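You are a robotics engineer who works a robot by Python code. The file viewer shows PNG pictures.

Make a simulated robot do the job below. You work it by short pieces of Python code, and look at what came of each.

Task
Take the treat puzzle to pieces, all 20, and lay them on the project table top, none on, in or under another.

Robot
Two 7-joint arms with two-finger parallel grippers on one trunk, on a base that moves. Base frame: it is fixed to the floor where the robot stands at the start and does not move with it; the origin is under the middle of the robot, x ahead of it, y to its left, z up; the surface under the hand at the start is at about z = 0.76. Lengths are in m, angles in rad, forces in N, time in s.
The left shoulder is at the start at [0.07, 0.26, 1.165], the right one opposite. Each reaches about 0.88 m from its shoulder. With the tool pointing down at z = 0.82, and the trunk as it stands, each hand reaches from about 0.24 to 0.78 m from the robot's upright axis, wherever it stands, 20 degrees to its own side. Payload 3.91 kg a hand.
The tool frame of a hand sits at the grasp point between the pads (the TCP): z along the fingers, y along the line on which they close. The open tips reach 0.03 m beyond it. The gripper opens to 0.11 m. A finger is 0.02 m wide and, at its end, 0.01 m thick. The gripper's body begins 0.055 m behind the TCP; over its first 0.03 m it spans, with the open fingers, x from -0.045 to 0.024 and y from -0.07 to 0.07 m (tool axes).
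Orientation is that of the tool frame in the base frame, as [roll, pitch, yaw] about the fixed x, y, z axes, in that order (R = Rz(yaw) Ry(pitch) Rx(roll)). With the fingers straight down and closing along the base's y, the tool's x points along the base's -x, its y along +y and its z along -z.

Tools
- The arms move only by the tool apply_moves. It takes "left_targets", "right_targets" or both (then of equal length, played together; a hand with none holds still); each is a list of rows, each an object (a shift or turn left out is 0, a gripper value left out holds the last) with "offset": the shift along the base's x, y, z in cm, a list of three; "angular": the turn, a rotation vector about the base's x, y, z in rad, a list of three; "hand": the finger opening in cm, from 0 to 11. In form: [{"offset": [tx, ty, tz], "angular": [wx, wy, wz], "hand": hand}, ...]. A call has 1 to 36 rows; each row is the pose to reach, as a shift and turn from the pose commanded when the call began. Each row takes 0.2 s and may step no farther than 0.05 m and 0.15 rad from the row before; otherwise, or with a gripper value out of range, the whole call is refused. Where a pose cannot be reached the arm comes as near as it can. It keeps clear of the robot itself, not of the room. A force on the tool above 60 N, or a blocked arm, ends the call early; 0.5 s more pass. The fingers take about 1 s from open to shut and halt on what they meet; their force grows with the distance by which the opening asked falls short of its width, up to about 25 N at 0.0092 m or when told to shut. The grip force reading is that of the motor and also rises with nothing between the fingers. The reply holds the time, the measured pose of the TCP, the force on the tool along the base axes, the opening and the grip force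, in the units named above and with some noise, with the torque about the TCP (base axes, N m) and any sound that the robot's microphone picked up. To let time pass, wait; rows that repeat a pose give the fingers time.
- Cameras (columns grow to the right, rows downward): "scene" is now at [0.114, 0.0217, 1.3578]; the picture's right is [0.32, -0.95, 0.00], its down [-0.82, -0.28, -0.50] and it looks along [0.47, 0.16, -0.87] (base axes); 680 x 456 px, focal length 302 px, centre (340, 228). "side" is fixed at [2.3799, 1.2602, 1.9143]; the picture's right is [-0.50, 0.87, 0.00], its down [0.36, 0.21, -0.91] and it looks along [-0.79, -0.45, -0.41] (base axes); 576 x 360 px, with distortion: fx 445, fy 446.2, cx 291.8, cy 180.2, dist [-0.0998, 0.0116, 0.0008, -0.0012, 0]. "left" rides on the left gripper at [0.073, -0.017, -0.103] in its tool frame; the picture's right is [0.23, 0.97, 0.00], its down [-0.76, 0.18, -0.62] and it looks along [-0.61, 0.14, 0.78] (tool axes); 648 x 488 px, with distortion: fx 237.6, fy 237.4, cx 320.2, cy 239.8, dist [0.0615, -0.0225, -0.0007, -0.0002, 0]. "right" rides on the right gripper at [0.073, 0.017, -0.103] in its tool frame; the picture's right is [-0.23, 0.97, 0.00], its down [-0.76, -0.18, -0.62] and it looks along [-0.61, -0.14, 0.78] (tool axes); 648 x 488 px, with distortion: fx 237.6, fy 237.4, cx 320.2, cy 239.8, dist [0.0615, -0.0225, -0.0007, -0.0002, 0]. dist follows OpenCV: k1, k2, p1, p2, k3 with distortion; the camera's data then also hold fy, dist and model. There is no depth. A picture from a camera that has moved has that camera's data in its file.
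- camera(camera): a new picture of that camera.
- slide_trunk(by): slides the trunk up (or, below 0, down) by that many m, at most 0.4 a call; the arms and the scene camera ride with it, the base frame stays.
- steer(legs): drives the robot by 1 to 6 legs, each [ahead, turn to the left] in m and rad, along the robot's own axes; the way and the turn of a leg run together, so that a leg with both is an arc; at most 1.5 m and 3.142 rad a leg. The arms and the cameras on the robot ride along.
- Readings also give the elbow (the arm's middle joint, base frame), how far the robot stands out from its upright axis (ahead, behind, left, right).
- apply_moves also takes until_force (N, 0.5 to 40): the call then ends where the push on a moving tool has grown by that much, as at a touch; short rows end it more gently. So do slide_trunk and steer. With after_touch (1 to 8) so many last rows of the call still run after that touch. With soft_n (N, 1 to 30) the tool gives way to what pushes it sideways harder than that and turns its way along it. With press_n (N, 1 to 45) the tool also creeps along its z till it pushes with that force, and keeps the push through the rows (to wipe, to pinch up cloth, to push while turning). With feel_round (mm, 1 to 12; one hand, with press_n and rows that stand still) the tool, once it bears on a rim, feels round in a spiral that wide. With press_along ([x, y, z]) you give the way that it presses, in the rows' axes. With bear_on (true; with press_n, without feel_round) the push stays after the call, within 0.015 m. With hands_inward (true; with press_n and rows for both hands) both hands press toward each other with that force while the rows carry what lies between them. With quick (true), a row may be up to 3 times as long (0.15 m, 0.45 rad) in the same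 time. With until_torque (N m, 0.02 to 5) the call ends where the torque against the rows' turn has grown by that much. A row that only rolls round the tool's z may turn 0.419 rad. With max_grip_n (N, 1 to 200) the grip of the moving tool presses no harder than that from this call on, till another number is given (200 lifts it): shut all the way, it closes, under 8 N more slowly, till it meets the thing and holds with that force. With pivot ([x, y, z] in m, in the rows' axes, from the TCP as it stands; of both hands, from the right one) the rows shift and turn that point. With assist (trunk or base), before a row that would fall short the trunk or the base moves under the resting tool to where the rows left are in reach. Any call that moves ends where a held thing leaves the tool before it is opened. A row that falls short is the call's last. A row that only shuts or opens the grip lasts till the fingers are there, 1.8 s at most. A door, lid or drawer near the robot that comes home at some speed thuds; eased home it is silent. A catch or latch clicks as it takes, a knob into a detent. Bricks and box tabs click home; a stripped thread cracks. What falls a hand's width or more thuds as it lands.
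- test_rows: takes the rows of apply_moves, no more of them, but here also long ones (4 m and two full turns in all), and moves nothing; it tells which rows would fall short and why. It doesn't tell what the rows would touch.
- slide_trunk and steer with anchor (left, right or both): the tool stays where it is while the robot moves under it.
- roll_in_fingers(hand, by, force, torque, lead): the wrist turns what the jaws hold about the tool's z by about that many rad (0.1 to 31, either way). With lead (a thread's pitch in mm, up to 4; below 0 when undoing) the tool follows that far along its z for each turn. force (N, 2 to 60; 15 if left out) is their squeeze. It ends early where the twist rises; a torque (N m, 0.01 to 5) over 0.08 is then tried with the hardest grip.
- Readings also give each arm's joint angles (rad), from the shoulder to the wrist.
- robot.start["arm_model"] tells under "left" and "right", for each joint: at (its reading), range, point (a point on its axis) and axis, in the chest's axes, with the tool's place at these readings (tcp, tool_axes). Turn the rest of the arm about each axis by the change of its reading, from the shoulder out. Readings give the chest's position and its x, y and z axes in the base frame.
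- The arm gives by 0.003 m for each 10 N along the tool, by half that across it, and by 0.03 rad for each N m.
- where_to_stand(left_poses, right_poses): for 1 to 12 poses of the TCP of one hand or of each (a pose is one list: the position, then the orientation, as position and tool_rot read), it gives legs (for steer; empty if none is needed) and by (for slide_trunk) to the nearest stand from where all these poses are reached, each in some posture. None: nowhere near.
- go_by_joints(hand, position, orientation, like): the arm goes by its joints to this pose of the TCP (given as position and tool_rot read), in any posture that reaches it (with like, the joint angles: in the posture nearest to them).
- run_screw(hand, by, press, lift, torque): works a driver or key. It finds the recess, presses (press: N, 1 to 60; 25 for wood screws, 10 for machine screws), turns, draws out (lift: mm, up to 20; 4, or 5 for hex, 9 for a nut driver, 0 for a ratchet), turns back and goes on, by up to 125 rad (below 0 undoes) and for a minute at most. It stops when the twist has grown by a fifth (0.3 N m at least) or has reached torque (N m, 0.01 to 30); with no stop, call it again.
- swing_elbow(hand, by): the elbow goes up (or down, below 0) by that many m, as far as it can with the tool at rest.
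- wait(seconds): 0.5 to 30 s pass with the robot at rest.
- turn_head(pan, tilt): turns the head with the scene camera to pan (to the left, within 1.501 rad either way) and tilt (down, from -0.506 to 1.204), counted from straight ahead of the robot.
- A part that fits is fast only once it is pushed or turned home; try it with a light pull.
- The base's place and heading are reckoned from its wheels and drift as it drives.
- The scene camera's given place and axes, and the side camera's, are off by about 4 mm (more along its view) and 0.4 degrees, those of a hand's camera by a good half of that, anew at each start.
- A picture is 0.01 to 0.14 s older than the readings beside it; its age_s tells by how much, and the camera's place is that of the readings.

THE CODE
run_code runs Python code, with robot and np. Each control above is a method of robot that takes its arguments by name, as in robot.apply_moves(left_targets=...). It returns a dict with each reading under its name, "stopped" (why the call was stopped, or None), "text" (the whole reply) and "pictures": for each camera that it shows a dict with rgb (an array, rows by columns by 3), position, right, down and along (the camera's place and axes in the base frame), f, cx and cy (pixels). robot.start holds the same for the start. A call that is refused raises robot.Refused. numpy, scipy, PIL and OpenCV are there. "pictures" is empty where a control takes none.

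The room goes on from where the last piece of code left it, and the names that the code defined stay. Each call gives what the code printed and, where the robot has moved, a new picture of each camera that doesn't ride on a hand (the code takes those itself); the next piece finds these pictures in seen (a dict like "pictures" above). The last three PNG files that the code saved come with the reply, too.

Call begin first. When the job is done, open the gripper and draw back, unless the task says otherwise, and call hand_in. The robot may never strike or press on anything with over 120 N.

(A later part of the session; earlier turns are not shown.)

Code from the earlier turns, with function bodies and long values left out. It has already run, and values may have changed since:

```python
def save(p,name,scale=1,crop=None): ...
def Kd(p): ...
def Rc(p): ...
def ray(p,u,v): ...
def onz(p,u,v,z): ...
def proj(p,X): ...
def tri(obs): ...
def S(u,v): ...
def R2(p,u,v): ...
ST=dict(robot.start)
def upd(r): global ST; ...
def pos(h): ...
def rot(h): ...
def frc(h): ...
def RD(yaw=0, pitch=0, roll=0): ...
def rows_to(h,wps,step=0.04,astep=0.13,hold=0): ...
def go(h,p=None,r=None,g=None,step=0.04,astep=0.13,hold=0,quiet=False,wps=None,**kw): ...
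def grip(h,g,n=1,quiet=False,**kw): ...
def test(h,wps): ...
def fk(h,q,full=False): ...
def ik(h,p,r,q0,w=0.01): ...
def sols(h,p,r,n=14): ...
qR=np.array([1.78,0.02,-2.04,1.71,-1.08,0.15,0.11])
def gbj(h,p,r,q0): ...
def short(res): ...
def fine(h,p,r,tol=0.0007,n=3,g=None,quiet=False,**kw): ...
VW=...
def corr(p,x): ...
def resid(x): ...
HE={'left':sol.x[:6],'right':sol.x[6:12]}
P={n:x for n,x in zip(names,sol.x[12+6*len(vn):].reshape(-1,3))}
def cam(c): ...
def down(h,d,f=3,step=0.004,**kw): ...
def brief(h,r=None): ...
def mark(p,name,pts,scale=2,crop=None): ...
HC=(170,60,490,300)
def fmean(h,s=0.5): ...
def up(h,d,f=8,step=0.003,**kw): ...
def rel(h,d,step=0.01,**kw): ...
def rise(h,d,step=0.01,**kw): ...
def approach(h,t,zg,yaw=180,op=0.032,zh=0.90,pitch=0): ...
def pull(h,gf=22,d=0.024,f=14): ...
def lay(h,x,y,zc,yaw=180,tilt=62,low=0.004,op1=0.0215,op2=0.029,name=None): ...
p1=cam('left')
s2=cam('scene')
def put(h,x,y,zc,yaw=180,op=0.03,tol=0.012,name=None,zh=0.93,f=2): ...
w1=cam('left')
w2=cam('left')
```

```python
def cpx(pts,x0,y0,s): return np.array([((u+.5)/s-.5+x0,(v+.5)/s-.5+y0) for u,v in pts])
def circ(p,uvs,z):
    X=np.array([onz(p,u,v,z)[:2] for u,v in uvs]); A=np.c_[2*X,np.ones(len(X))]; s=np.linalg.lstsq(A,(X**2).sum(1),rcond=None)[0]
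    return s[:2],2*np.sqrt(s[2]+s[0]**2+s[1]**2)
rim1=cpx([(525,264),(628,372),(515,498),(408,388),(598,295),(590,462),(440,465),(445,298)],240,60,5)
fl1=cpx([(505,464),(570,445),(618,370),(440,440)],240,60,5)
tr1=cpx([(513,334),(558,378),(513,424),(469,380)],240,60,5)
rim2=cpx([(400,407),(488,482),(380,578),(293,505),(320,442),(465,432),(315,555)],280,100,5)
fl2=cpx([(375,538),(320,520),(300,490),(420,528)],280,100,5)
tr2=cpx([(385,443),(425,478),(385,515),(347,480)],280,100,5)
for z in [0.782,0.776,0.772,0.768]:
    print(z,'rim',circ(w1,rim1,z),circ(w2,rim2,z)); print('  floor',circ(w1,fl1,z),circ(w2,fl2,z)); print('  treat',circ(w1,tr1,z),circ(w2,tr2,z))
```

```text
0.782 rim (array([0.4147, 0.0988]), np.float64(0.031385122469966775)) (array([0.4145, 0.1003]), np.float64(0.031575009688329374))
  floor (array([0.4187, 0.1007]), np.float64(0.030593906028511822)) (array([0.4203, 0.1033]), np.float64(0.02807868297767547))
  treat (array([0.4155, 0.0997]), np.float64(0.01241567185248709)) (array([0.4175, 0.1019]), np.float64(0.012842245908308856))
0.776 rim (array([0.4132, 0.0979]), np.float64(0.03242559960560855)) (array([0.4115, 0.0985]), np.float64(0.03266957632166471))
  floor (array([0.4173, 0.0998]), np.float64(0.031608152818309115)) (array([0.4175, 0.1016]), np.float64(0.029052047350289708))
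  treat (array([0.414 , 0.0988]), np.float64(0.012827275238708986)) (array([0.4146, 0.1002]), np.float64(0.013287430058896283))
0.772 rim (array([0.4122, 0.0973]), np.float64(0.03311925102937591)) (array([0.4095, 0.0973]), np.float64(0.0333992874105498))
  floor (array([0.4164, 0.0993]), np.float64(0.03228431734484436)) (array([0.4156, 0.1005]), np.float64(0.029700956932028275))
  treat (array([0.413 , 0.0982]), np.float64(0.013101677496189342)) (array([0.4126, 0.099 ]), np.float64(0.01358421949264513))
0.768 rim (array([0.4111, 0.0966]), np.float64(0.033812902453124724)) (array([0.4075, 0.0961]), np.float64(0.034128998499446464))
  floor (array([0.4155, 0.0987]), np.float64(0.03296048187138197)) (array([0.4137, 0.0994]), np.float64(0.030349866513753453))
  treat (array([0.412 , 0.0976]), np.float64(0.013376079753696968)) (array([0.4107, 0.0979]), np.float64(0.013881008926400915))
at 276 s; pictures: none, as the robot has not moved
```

```python
rise('left',0.09,0.03); go('left',[0.45,0.33,0.96],RD(180),quiet=True)
go('right',[0.484,-0.12,0.99],RD(180),0.065,quiet=True)
fine('right',[P['ball'][0],P['ball'][1],0.96],RD(180),n=1)
p1=cam('right'); mark(p1,'a.png',[P['ball'],[P['ball'][0],P['ball'][1],0.782]],3,HC)
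go('right',[P['ball'][0],P['ball'][1],0.898],RD(180),step=0.008,until_force=4)
fine('right',[P['ball'][0],P['ball'][1],0.898],RD(180),n=1)
p1=cam('right'); mark(p1,'b.png',[P['ball'],[P['ball'][0],P['ball'][1],0.782]],3,HC)
```

```text
r t 281.8 p [ 0.4828 -0.0348  0.9612] ypr [179.9   0.    0.1] F [-0.5, 0.5, 0.4] M [-0.01, 0.0, 0.03] w 0.0649 gf 0.1 
r t 284.9 p [ 0.4833 -0.0318  0.8968] ypr [179.9  -0.2  -0.3] F [0.1, 0.2, 0.6] M [0.01, -0.03, -0.01] w 0.0649 gf 0.0 
r t 285.9 p [ 0.4835 -0.035   0.8975] ypr [179.9   0.    0.1] F [0.0, -0.3, -0.6] M [0.02, 0.01, 0.0] w 0.0649 gf 0.1
at 286 s; pictures: scene, side, a.png, b.png
```

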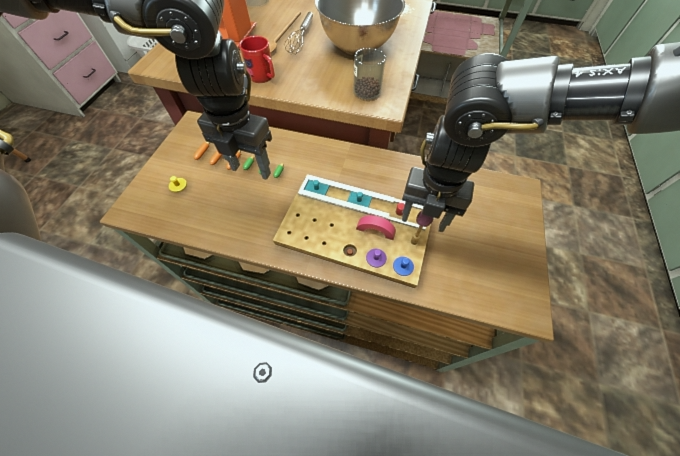

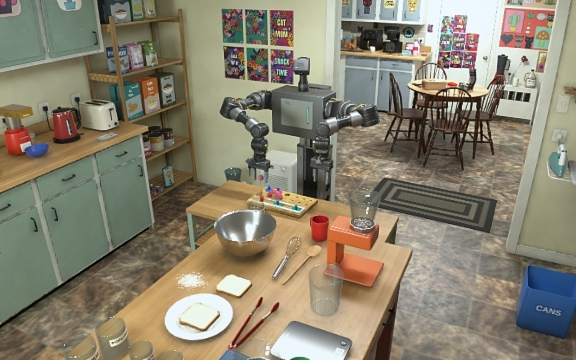

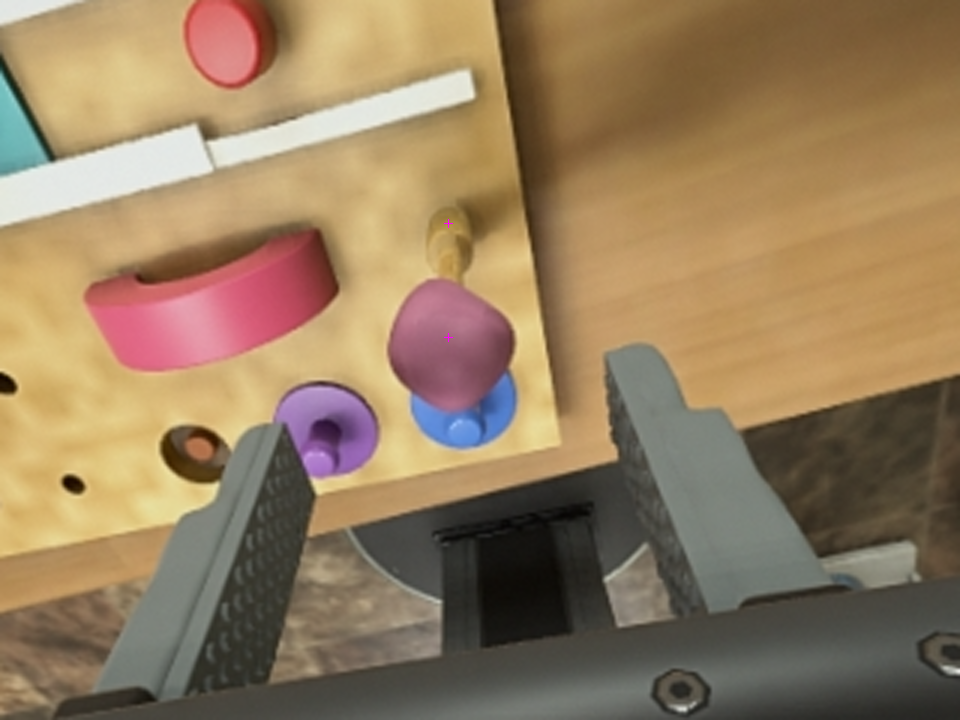

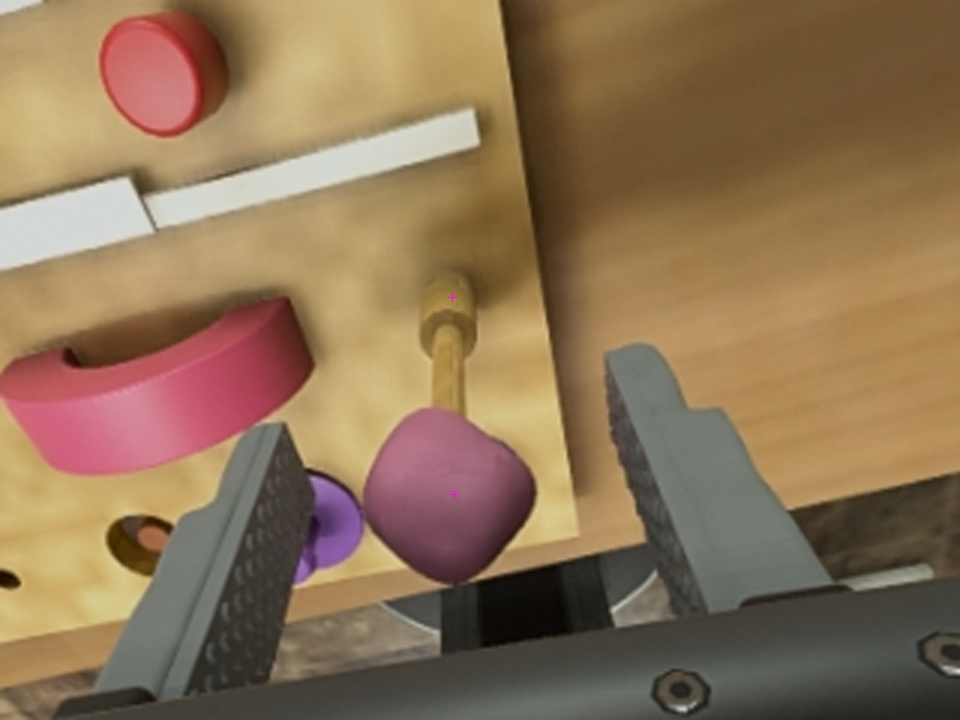

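```python
grip('right',0.0,max_grip_n=20); fmean('right')
for i in range(3):
    res=up('right',0.003,10,0.001); f=fmean('right')
    if res['stopped'] or abs(f[2])>11: break
p1=cam('right'); mark(p1,'b.png',[P['ball'],[P['ball'][0],P['ball'][1],0.782],P['red']],3,HC)
```

```text
r t 287.3 p [ 0.4831 -0.0345  0.8972] ypr [180.3   0.3  -0. ] F [-1.2, 1.9, 1.1] M [-0.01, 0.02, -0.04] w 0.0328 gf 19.5 
r t 287.8 p [ 0.4831 -0.0345  0.8972] ypr [180.3   0.3  -0. ] F [-1.2, 2.3, 0.6] M [-0.04, -0.03, 0.06] w 0.0327 gf 19.3 
r t 288.9 p [ 0.4847 -0.0354  0.9006] ypr [180.3   0.3  -0.1] F [-0.5, 1.0, -0.5] M [0.05, -0.01, 0.0] w 0.0327 gf 19.5 
    ['heard: pop']
r t 289.4 p [ 0.4846 -0.0353  0.9008] ypr [180.3   0.3  -0. ] F [0.3, 0.5, 0.4] M [0.02, 0.01, -0.01] w 0.0327 gf 18.9 
r t 290.6 p [ 0.4848 -0.036   0.9024] ypr [180.3   0.5  -0.2] F [-0.4, 0.5, -0.7] M [0.12, -0.02, -0.02] w 0.0327 gf 19.5 
r t 291.1 p [ 0.4846 -0.0359  0.9026] ypr [180.3   0.5  -0.1] F [0.7, 0.6, 0.4] M [0.05, -0.05, 0.01] w 0.0327 gf 19.3 
r t 292.0 p [ 0.4848 -0.0345  0.907 ] ypr [180.4   0.3  -0. ] F [0.1, -0.1, -0.4] M [0.06, 0.01, 0.0] w 0.0327 gf 18.7 
r t 292.6 p [ 0.4849 -0.0346  0.907 ] ypr [180.4   0.3  -0.1] F [-1.2, -0.3, 0.7] M [0.06, -0.01, -0.01] w 0.0327 gf 19.0
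at 293 s; pictures: scene, side, b.png
```

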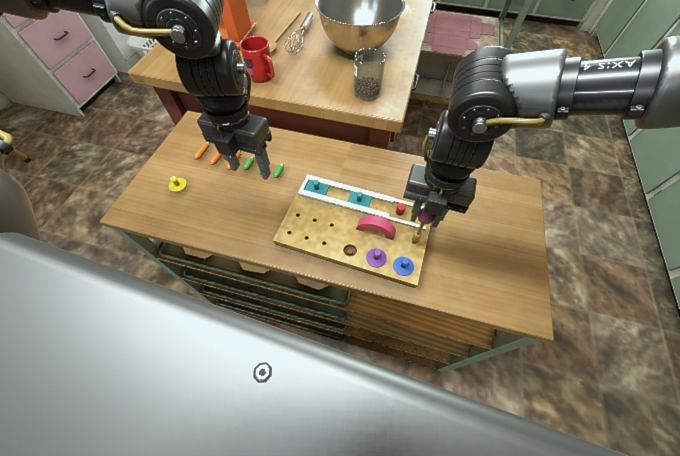

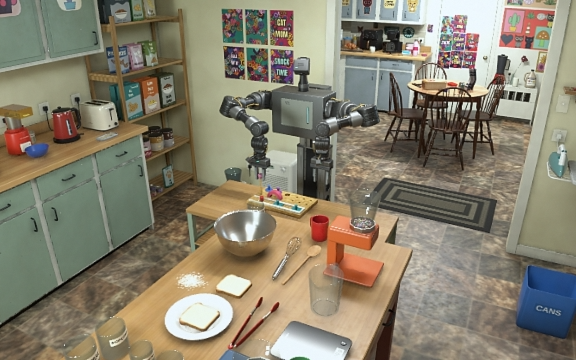

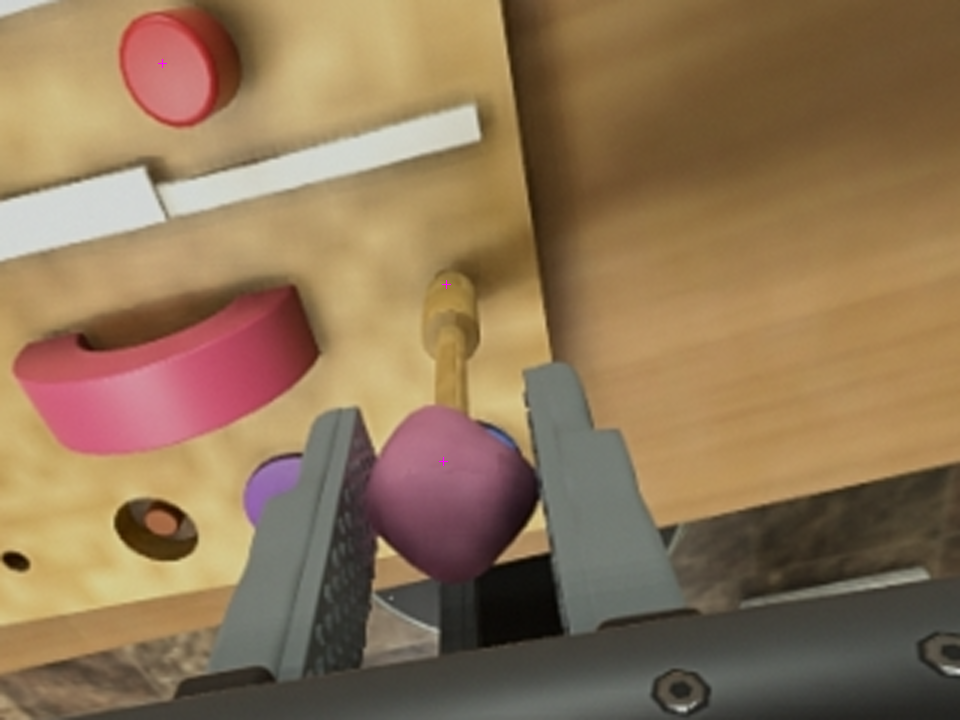

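```python
up('right',0.02,6,0.003); rise('right',0.06,0.02)
p1=cam('right'); mark(p1,'a.png',[],3,HC)
go('right',[0.52,-0.20,1.0],RD(180),quiet=True)
test('right',[([0.55,-0.24,0.95],RD(180,58)),([0.55,-0.24,0.785],RD(180,58))])
go('right',[0.55,-0.24,0.95],RD(180,58),astep=0.1,hold=1)
upd(robot.turn_head(pan=-0.1,tilt=0.95))
s2=cam('scene'); u,v=proj(s2,pos('right')+[0.04,0,-0.03])[0].astype(int); save(s2,'b.png',6,(u-70,v-60,u+70,v+60))
```

```text
r t 294.4 p [ 0.4853 -0.0366  0.9253] ypr [180.4   0.3  -0. ] F [-0.6, 0.9, -0.2] M [0.0, 0.01, 0.01] w 0.0327 gf 19.6 
every row is in reach
r t 299.4 p [ 0.5492 -0.2402  0.95  ] ypr [179.3  57.6  -0.7] F [-0.2, -0.4, 0.5] M [-0.02, 0.02, -0.01] w 0.0327 gf 19.3
at 301 s; pictures: scene, side, a.png, b.png
```

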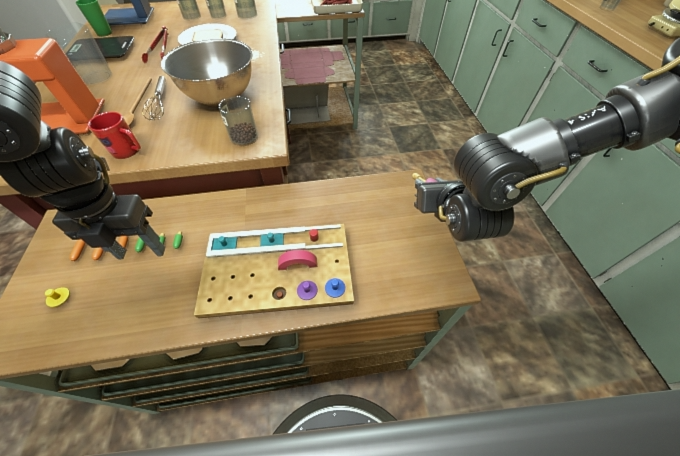

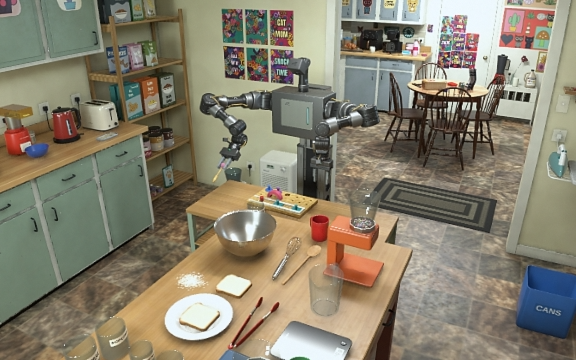

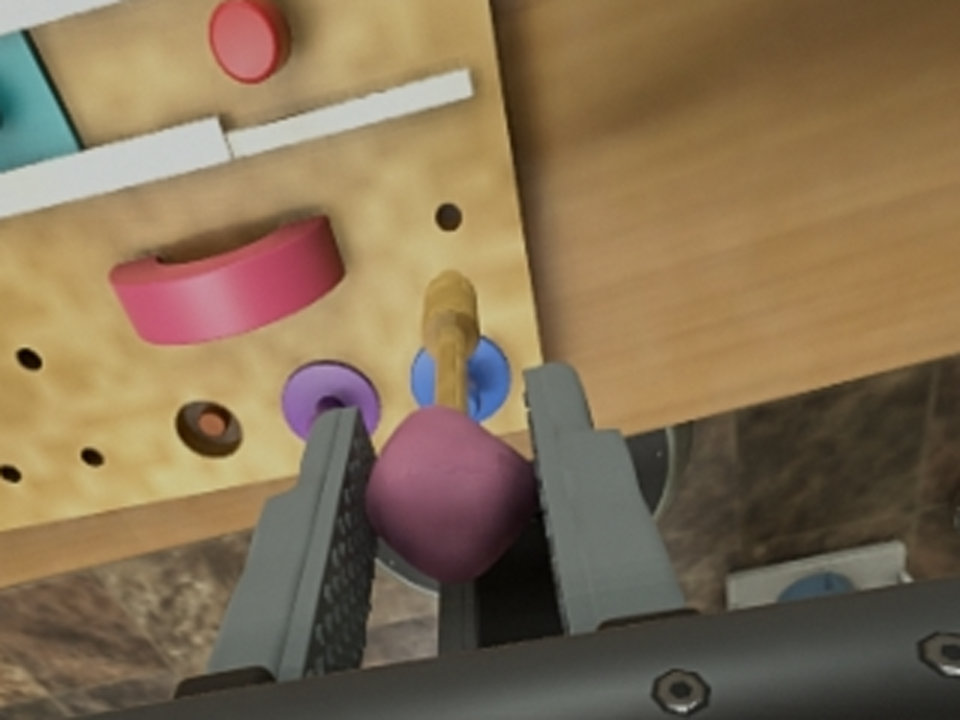

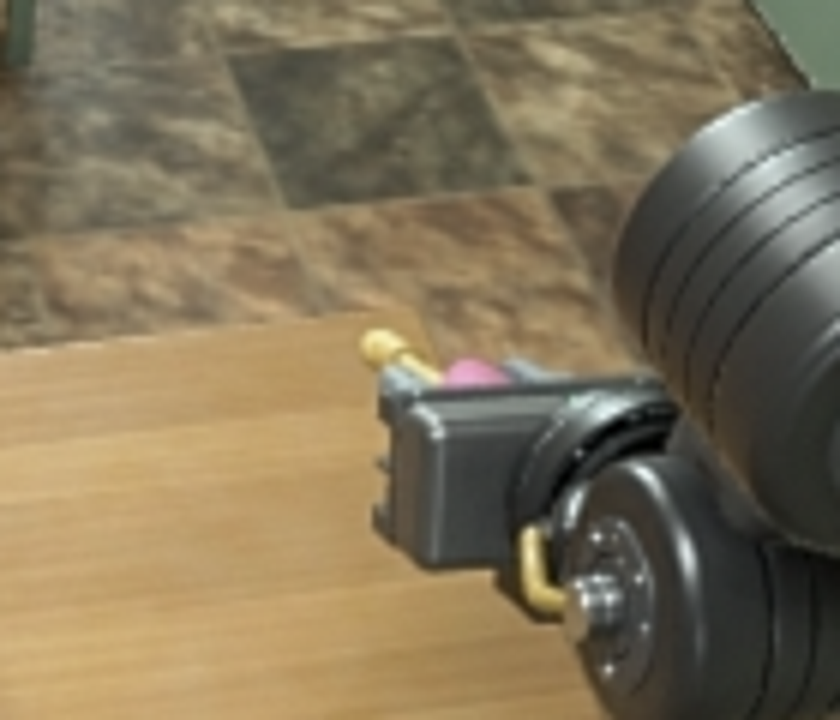

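```python
go('right',[0.55,-0.23,0.852],RD(180,58),step=0.02,hold=1)
down('right',0.028,1.8,0.002)
grip('right',0.0,n=2,max_grip_n=5)
down('right',max(0.002,pos('right')[2]-0.788),3.5,0.002)
p1=cam('right'); mark(p1,'a.png',[],2,(120,30,540,300))
```

```text
r t 302.3 p [ 0.5506 -0.2306  0.8543] ypr [179.8  58.3   0. ] F [-0.5, -0.4, -0.2] M [0.01, 0.02, 0.0] w 0.0327 gf 19.4 
r t 305.5 p [ 0.5521 -0.2298  0.8251] ypr [179.6  58.3  -0.1] F [0.0, -1.4, 0.5] M [0.0, 0.01, -0.01] w 0.0327 gf 19.1 
r t 306.0 p [ 0.5523 -0.2298  0.825 ] ypr [179.6  58.3  -0.1] F [0.1, 0.1, -0.6] M [0.04, 0.01, -0.02] w 0.033 gf 5.9 
r t 310.2 p [ 0.5521 -0.2305  0.7867] ypr [179.6  58.3  -0.3] F [0.2, 0.4, 0.6] M [0.03, -0.03, -0.01] w 0.0332 gf 6.6
at 310 s; pictures: scene, side, a.png
```

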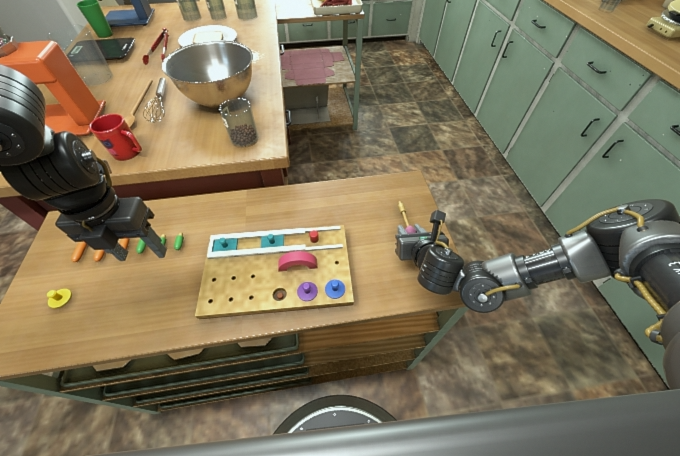

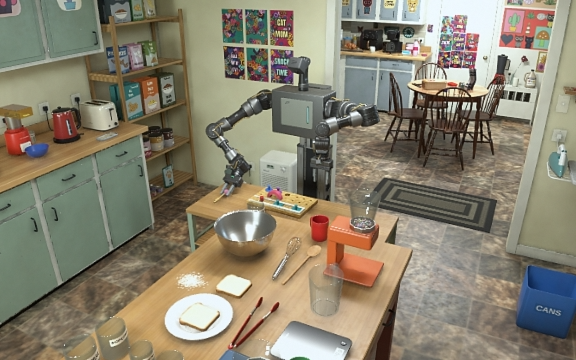

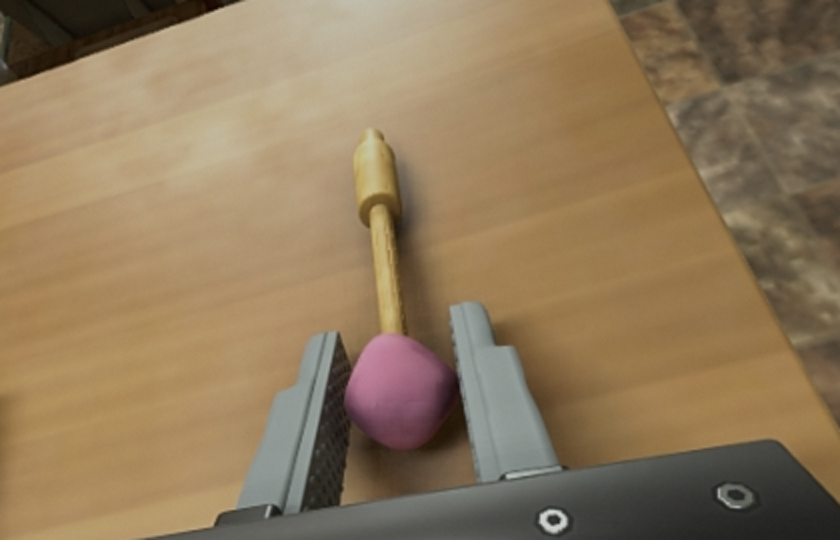

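```python
grip('right',0.038,n=3); upd(robot.wait(seconds=1.0)); grip('right',0.05,n=2); upd(robot.wait(seconds=1.5))
rise('right',0.035,0.005); p1=cam('right'); mark(p1,'a.png',[],2,(120,30,540,300))
rise('right',0.11,0.03)
go('right',[0.52,-0.12,0.95],RD(180),0.036,astep=0.1)
t=test('right',[([0.554,0.016,0.92],RD(180)),([0.554,0.016,0.819],RD(180))])
if 'every row' in t['text']:
    approach('right',P['red'],0.819,op=0.036)
    p1=cam('right'); mark(p1,'b.png',[P['red']],3,HC)
```

```text
r t 311.4 p [ 0.5526 -0.2304  0.7862] ypr [179.6  58.3  -0.3] F [-0.2, 0.8, -0.4] M [0.0, 0.0, 0.01] w 0.0402 gf 0.0 
r t 313.4 p [ 0.5518 -0.2294  0.7863] ypr [179.6  58.3  -0.1] F [0.7, -0.1, -0.2] M [-0.03, -0.03, -0.01] w 0.0501 gf 0.1 
r t 323.6 p [ 0.5188 -0.1205  0.9492] ypr [180.   -0.3   0.2] F [0.3, 0.2, -0.6] M [-0.01, -0.04, 0.0] w 0.0381 gf 0.1 
every row is in reach
r t 330.6 p [0.5525 0.0173 0.8191] ypr [180.1   0.1  -0. ] F [0.2, -0.4, 0.8] M [0.01, -0.01, 0.01] w 0.0366 gf 0.1
at 331 s; pictures: scene, side, a.png, b.png
```

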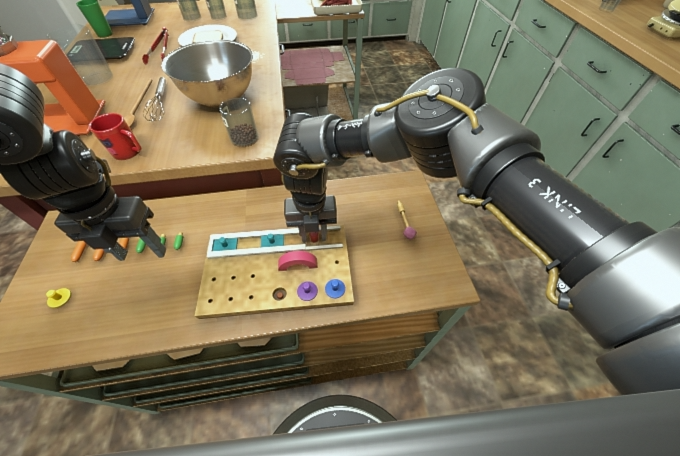

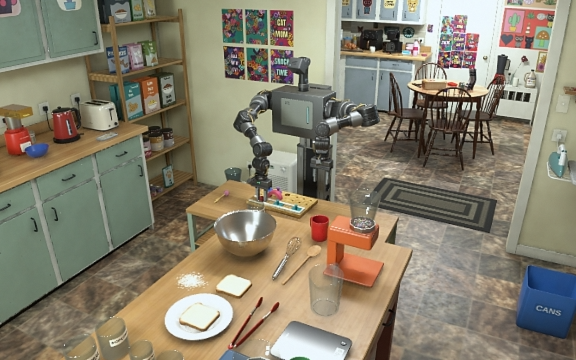

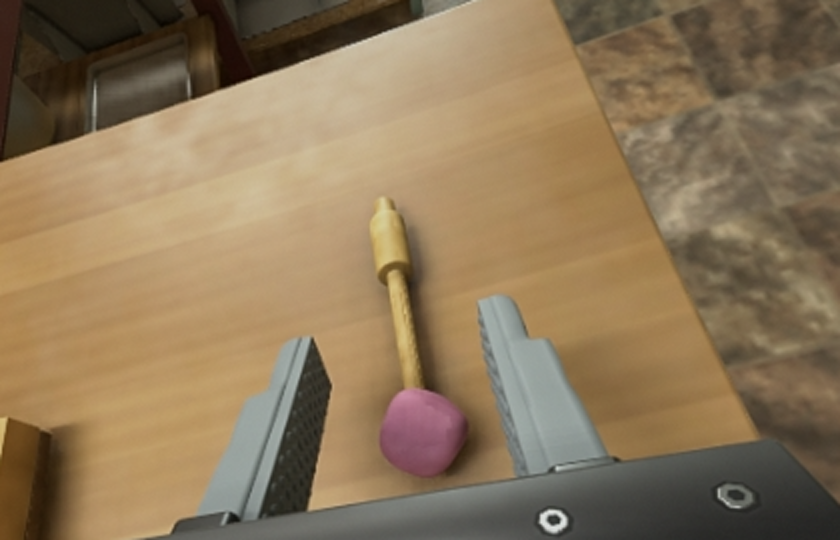

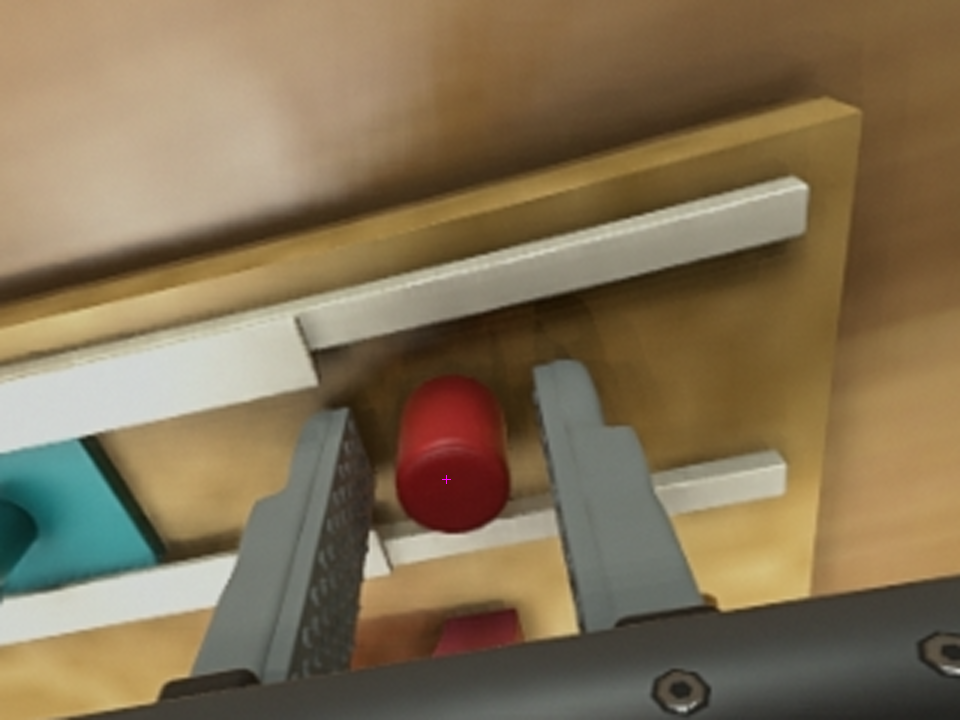

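```python
pull('right',gf=24,f=15); rise('right',0.07,0.02)
p1=cam('right'); mark(p1,'a.png',[],3,HC)
go('right',[0.55,-0.14,0.94],RD(180,58),astep=0.1,hold=1)
s2=cam('side'); u,v=proj(s2,pos('right'))[0].astype(int); save(s2,'b.png',10,(u-30,v-30,u+30,v+30))
```

```text
r t 331.1 p [0.5524 0.0164 0.8194] ypr [180.    0.1   0. ] F [-1.3, 0.0, 0.4] M [-0.01, 0.03, 0.03] w 0.0205 gf 24.7 
r t 333.3 p [0.5522 0.0159 0.8274] ypr [180.    0.1   0.3] F [-1.2, -2.8, -1.8] M [-0.16, 0.09, 0.02] w 0.0207 gf 24.7 
r t 334.6 p [0.5538 0.0172 0.8422] ypr [180.   0.   0.] F [-0.1, 0.3, 0.2] M [-0.01, -0.01, 0.03] w 0.0207 gf 24.6 
    ['heard: pop']
r t 338.7 p [ 0.5492 -0.1409  0.9413] ypr [179.7  58.   -0.2] F [-0.2, -1.2, -0.3] M [-0.01, 0.03, 0.01] w 0.0207 gf 24.9
at 339 s; pictures: scene, side, a.png, b.png
```

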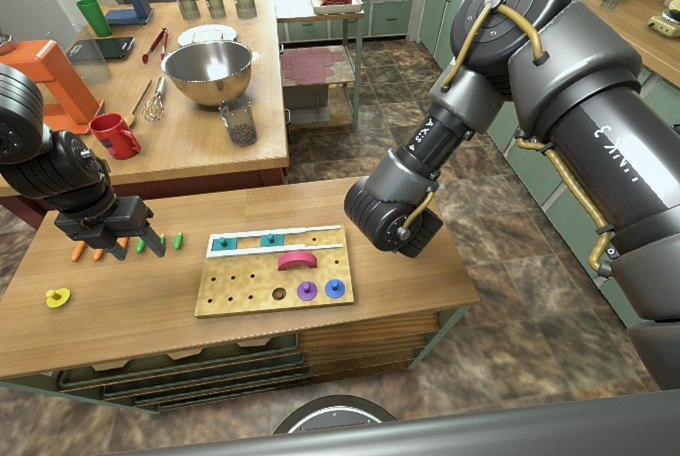

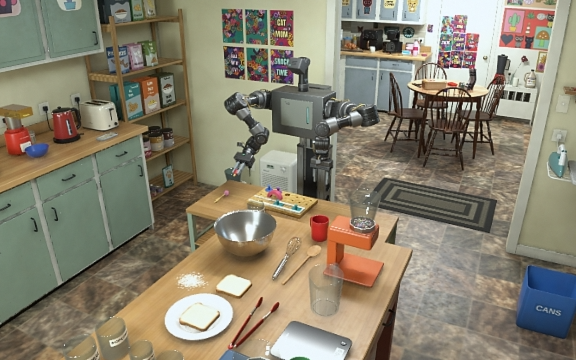

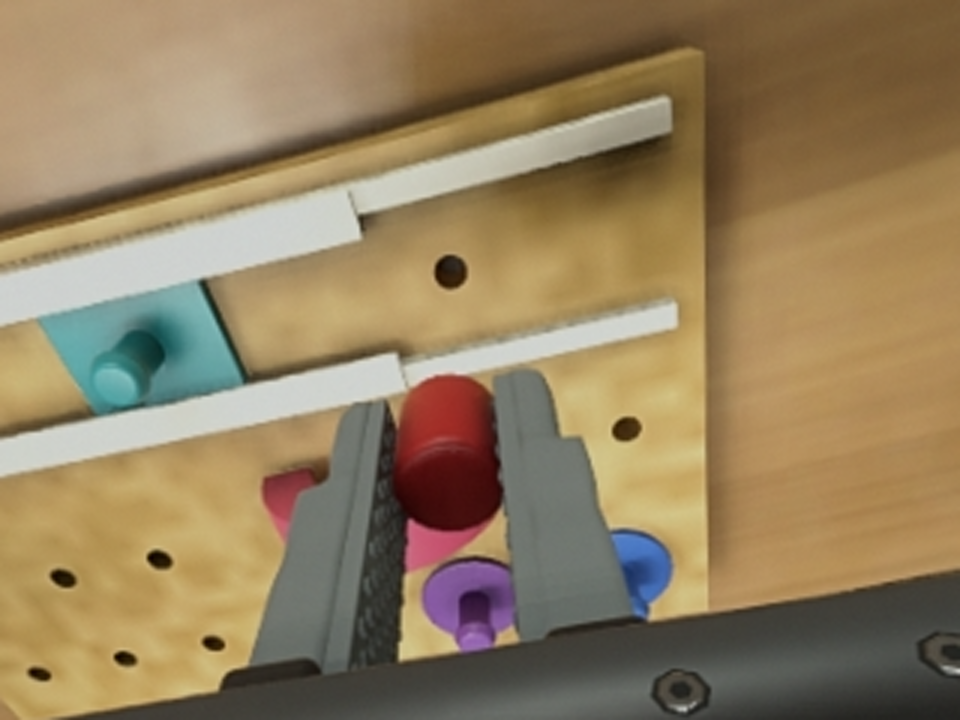

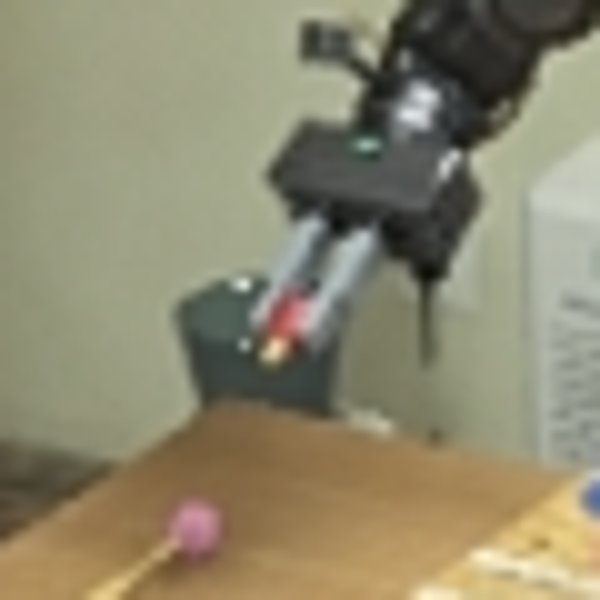

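```python
lay('right',0.56,-0.16,0.786,low=0,op1=0.025,op2=0.033,name='a.png')
go('right',[0.47,-0.12,0.95],RD(180),0.032,astep=0.1,quiet=True)
approach('right',P['blue'],0.822)
p1=cam('right'); mark(p1,'b.png',[P['blue']],2,HC)
grip('right',0.0,max_grip_n=20)
res=up('right',0.02,8,0.002)
assert not res['stopped']
rise('right',0.07,0.02); upd(robot.wait(seconds=0.5))
p1=cam('right'); mark(p1,'c.png',[],3,HC)
```

```text
r t 346.7 p [ 0.5597 -0.1582  0.7868] ypr [179.7  62.1  -0.7] F [0.0, -0.6, -0.1] M [-0.02, 0.02, -0.05] w 0.0207 gf 25.1 STOP: stopped in row 12 (right hand): the force on the tool changed by as much as was asked; the commanded pose now 
r t 356.8 p [ 0.5112 -0.1358  0.9329] ypr [180.   30.   -0.3] F [-0.9, 0.7, 0.1] M [-0.02, 0.01, 0.01] w 0.0325 gf 0.1 
    ['right hand out of reach, approached as far as the arm can: row 1 (row 1: joint 6 at its end (1 is at the shoulder); short by 0.03 m and 0.105 rad)']
Traceback (most recent call last):
  File "code36", line 4, in <module>
    approach('right',P['blue'],0.822)
    ~~~~~~~~^^^^^^^^^^^^^^^^^^^^^^^^^
  File "code22", line 11, in approach
    fine(h,[t[0],t[1],zg+0.045],R,n=1,tol=0.0015,quiet=True)
    ~~~~^^^^^^^^^^^^^^^^^^^^^^^^^^^^^^^^^^^^^^^^^^^^^^^^^^^^
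  File "code10", line 12, in fine
    if res['stopped'] or short(res): brief(h); raise Exception('stopped or short')
                                               ^^^^^^^^^^^^^^^^^^^^^^^^^^^^^^^^^^^
Exception: stopped or short
at 357 s; pictures: scene, side, a.png
```

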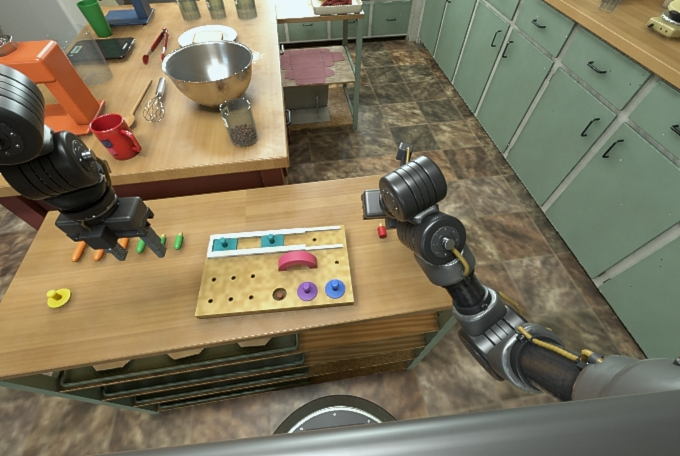

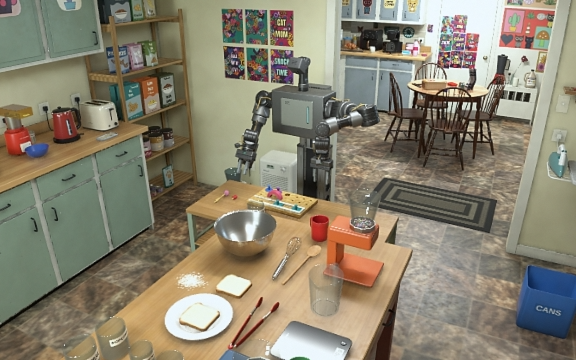

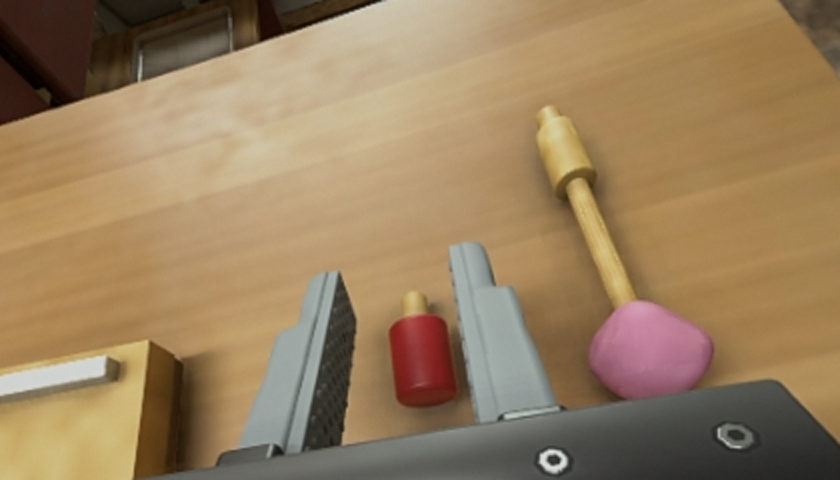

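```python
print(ST['right_joint angles'],ST['right_elbow'],ST['chest position'])
go('right',[0.54,-0.2,1.03],RD(180,40),hold=1)
print(ST['right_joint angles'],ST['right_elbow'])
try: gbj('right',[0.48,-0.18,1.02],RD(180),qR)
except robot.Refused as e: print('refused',e)
```

```text
[0.429, 0.126, -0.559, 2.155, 0.14, -2.009, -2.7] [0.2527, -0.2908, 0.884] [-0.0008, 0.001, 1.2163]
r t 357.5 p [ 0.5137 -0.1434  0.9402] ypr [180.1  30.9  -0.1] F [-0.1, -0.4, -0.8] M [0.01, -0.01, -0.01] w 0.0325 gf 0.0 
    ['right hand out of reach, approached as far as the arm can: row 1 (row 1: joint 6 at its end (1 is at the shoulder); short by 0.03 m and 0.035 rad)']
[0.401, 0.068, -0.452, 2.166, 0.005, -2.011, -2.691] [0.2431, -0.2735, 0.8796]
ik [ 2.0691  0.4047 -2.0933  1.9948 -1.1033  0.2914 -0.0325] 0.00017660905634603655 0.3627345466806813
r t 361.4 p [ 0.4808 -0.1796  1.02  ] ypr [180.1   0.1  -0.3] F [0.0, -0.2, -0.2] M [0.02, 0.01, 0.04] w 0.0325 gf 0.2 
[2.042, 0.422, -2.046, 1.998, -1.148, 0.278, -0.037]
at 361 s; pictures: scene, side
```

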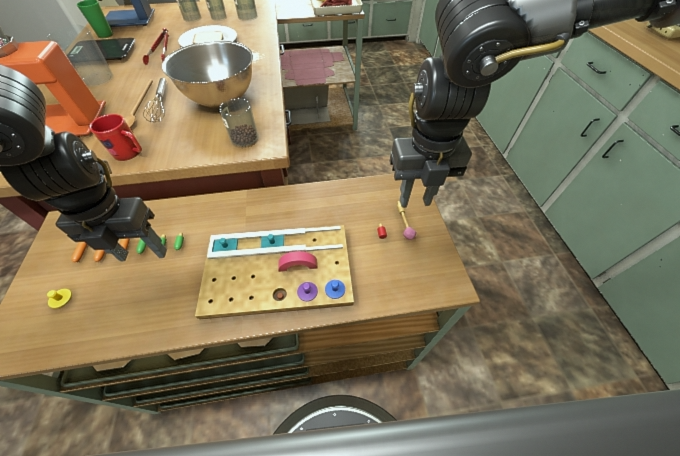

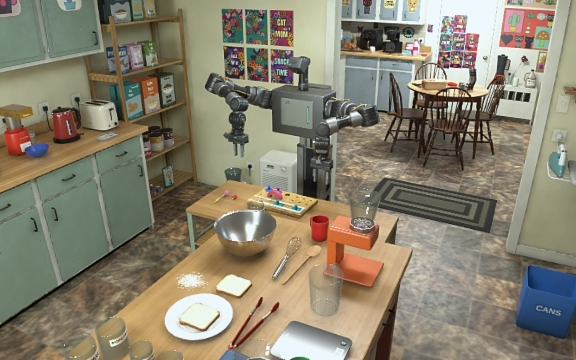

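```python
_go=go
def go(h,*a,**k):
    res=_go(h,*a,**k)
    if short(res): brief(h); raise Exception('short')
    return res
for k,xy,nm in [('blue',(0.45,-0.27),'a.png'),('purple',(0.45,-0.19),'b.png')]:
    approach('right',P[k],0.822)
    grip('right',0.0,max_grip_n=20)
    res=up('right',0.02,8,0.002)
    assert not res['stopped']
    rise('right',0.08,0.02); upd(robot.wait(seconds=0.5))
    mark(cam('right'),nm,[],3,HC)
    put('right',*xy,0.800)
```

```text
r t 368.2 p [ 0.4152 -0.0252  0.8212] ypr [180.2   0.1  -0. ] F [0.6, -0.3, -0.4] M [0.0, -0.01, -0.02] w 0.0325 gf 0.0 
r t 369.5 p [ 0.4153 -0.0251  0.8208] ypr [179.8  -0.5  -0.1] F [-0.1, 0.3, 0.5] M [-0.03, 0.02, 0.02] w 0.0165 gf 18.3 
r t 371.9 p [ 0.4156 -0.0253  0.8424] ypr [179.8  -0.5  -0.1] F [0.0, 0.3, 0.5] M [0.0, -0.02, 0.02] w 0.0165 gf 17.6 
r t 380.1 p [ 0.4487 -0.2704  0.7997] ypr [180.2   0.2   0. ] F [-0.2, 0.3, 0.2] M [0.01, 0.02, -0.02] w 0.0165 gf 17.9 STOP: stopped in row 12 (right hand): the force on the tool changed by as much as was asked; the commanded pose now 
r t 390.8 p [0.4155 0.0358 0.8219] ypr [179.7   0.1   0.1] F [0.1, -0.2, -0.4] M [0.02, 0.01, -0.01] w 0.0324 gf 0.1 
r t 392.4 p [0.4156 0.036  0.8217] ypr [179.7   0.1   0.1] F [-0.4, 1.4, 0.5] M [0.05, 0.0, 0.0] w 0.0168 gf 18.3 
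r t 395.0 p [0.417  0.0362 0.8395] ypr [179.7   0.1   0.2] F [-0.3, 0.1, -0.1] M [0.02, 0.01, 0.03] w 0.0168 gf 18.5 
r t 403.5 p [ 0.4513 -0.1919  0.7994] ypr [180.   -0.1   0.2] F [-0.8, 0.2, 0.3] M [-0.02, -0.02, 0.02] w 0.0168 gf 18.1 STOP: stopped in row 12 (right hand): the force on the tool changed by as much as was asked; the commanded pose now
at 407 s; pictures: scene, side, a.png, b.png
```

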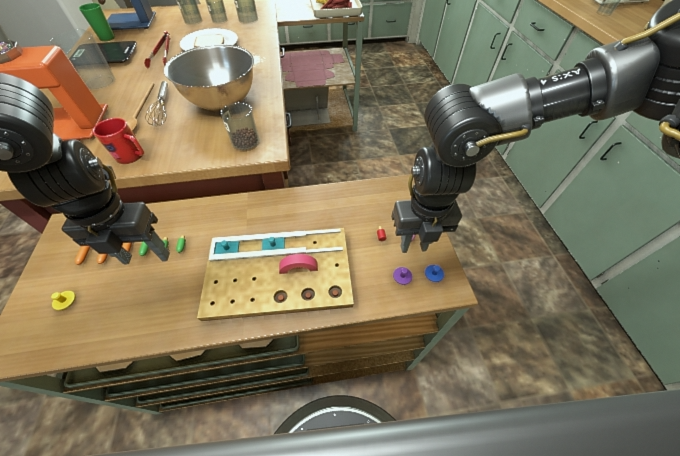

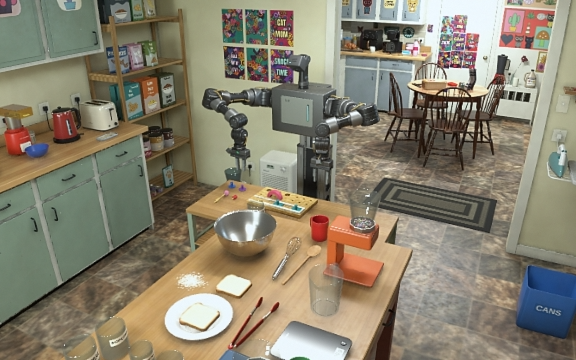

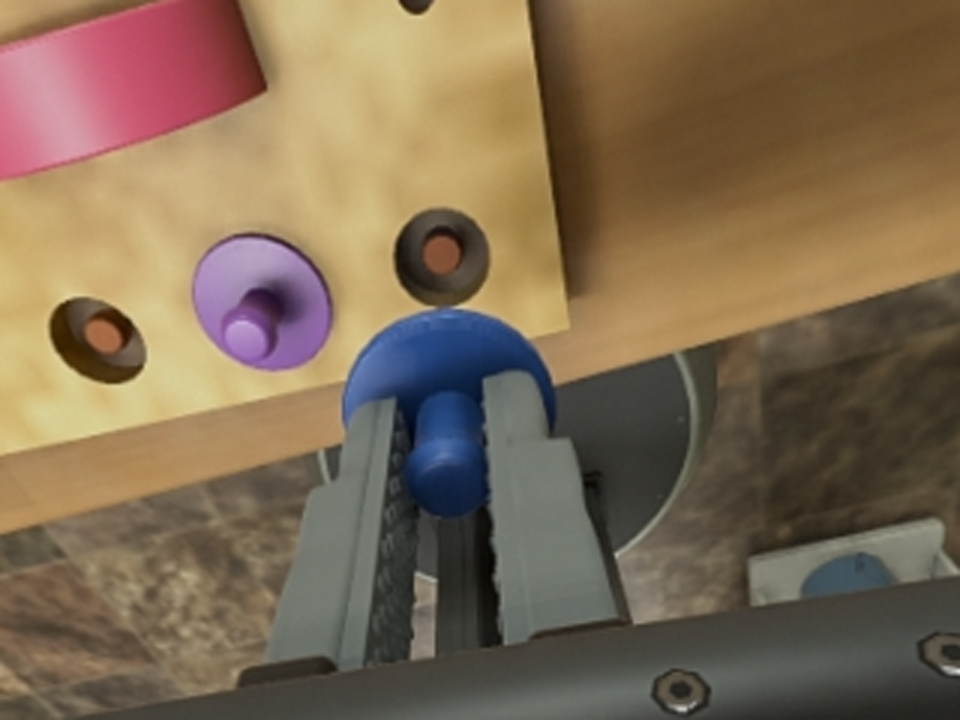

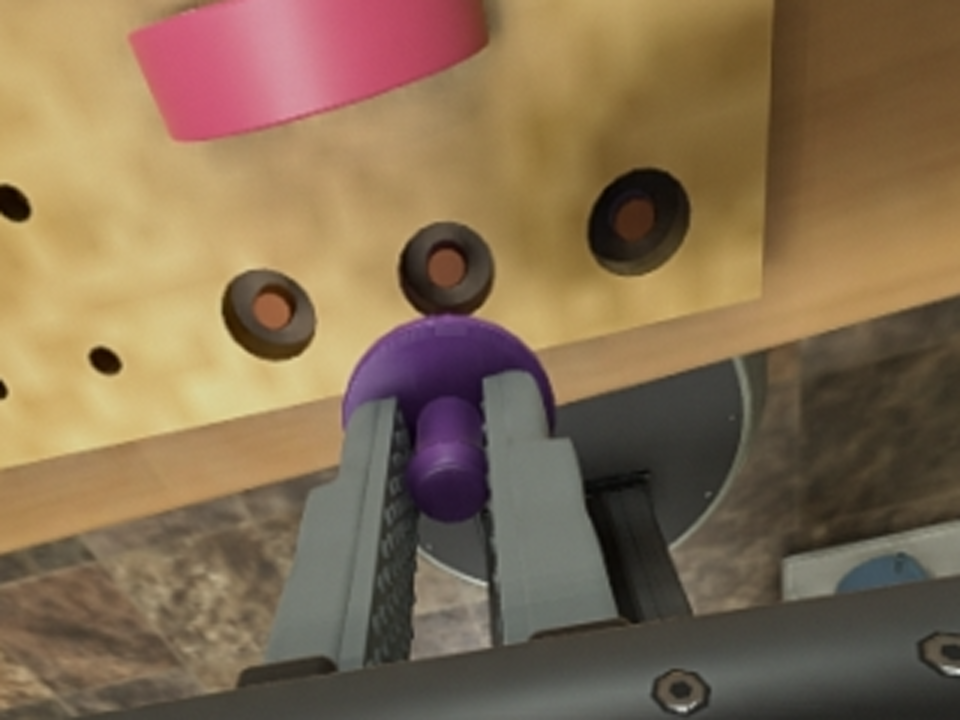

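```python
VC={k:corr(v[0],HE[v[1]]) for k,v in VW.items()}
for nm,ob in {'near-right':dict(c=(587,205),b=(585,394),la=(35,268),lb=(97,274)),'near-left':dict(c=(765,154),b=(731,360),a=(894,324)),'far-left':dict(le=(703,265),rd=(392,311),re=(521,399),ld=(918,317),lf=(706,439)),'far-right':dict(le=(876,309),rd=(545,270),re=(658,369),ld=(1093,362))}.items():
    print(nm,tri([R2(VC[k],*uv) for k,uv in ob.items()]))
go('right',[0.48,-0.22,0.97],RD(180),quiet=True)
go('left',[0.484,0.20,0.95],RD(270.6),0.05,astep=0.12,quiet=True)
fine('left',[0.484,0.053,0.90],RD(270.6),n=1)
p1=cam('left'); mark(p1,'a.png',[[0.484,0.053,0.782],[0.484,0.053,0.82]],3,HC)
```

```text
near-right (array([0.4733, 0.0145, 0.8016]), [0.0003911983259765293, 0.0012704654543133564, 0.0009607302053780138, 0.00019500026179627996])
near-left (array([0.4714, 0.1012, 0.7922]), [0.00024753265970894634, 0.0005453911663161582, 0.0006161672753021865])
far-left (array([0.4942, 0.1036, 0.7881]), [0.0008538532806889129, 0.002379082172233832, 0.002133460472495677, 0.0008964201679924333, 0.00043030704240519204])
far-right (array([0.4953, 0.0097, 0.795 ]), [0.002961119971965804, 0.0009133519141176802, 0.0030123332455320342, 0.003396971581059493])
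l t 413.5 p [0.4849 0.0517 0.899 ] ypr [270.5  -0.1  -0.1] F [0.0, -0.1, -0.3] M [0.01, 0.01, -0.02] w 0.0502 gf 0.0
at 414 s; pictures: scene, side, a.png
```

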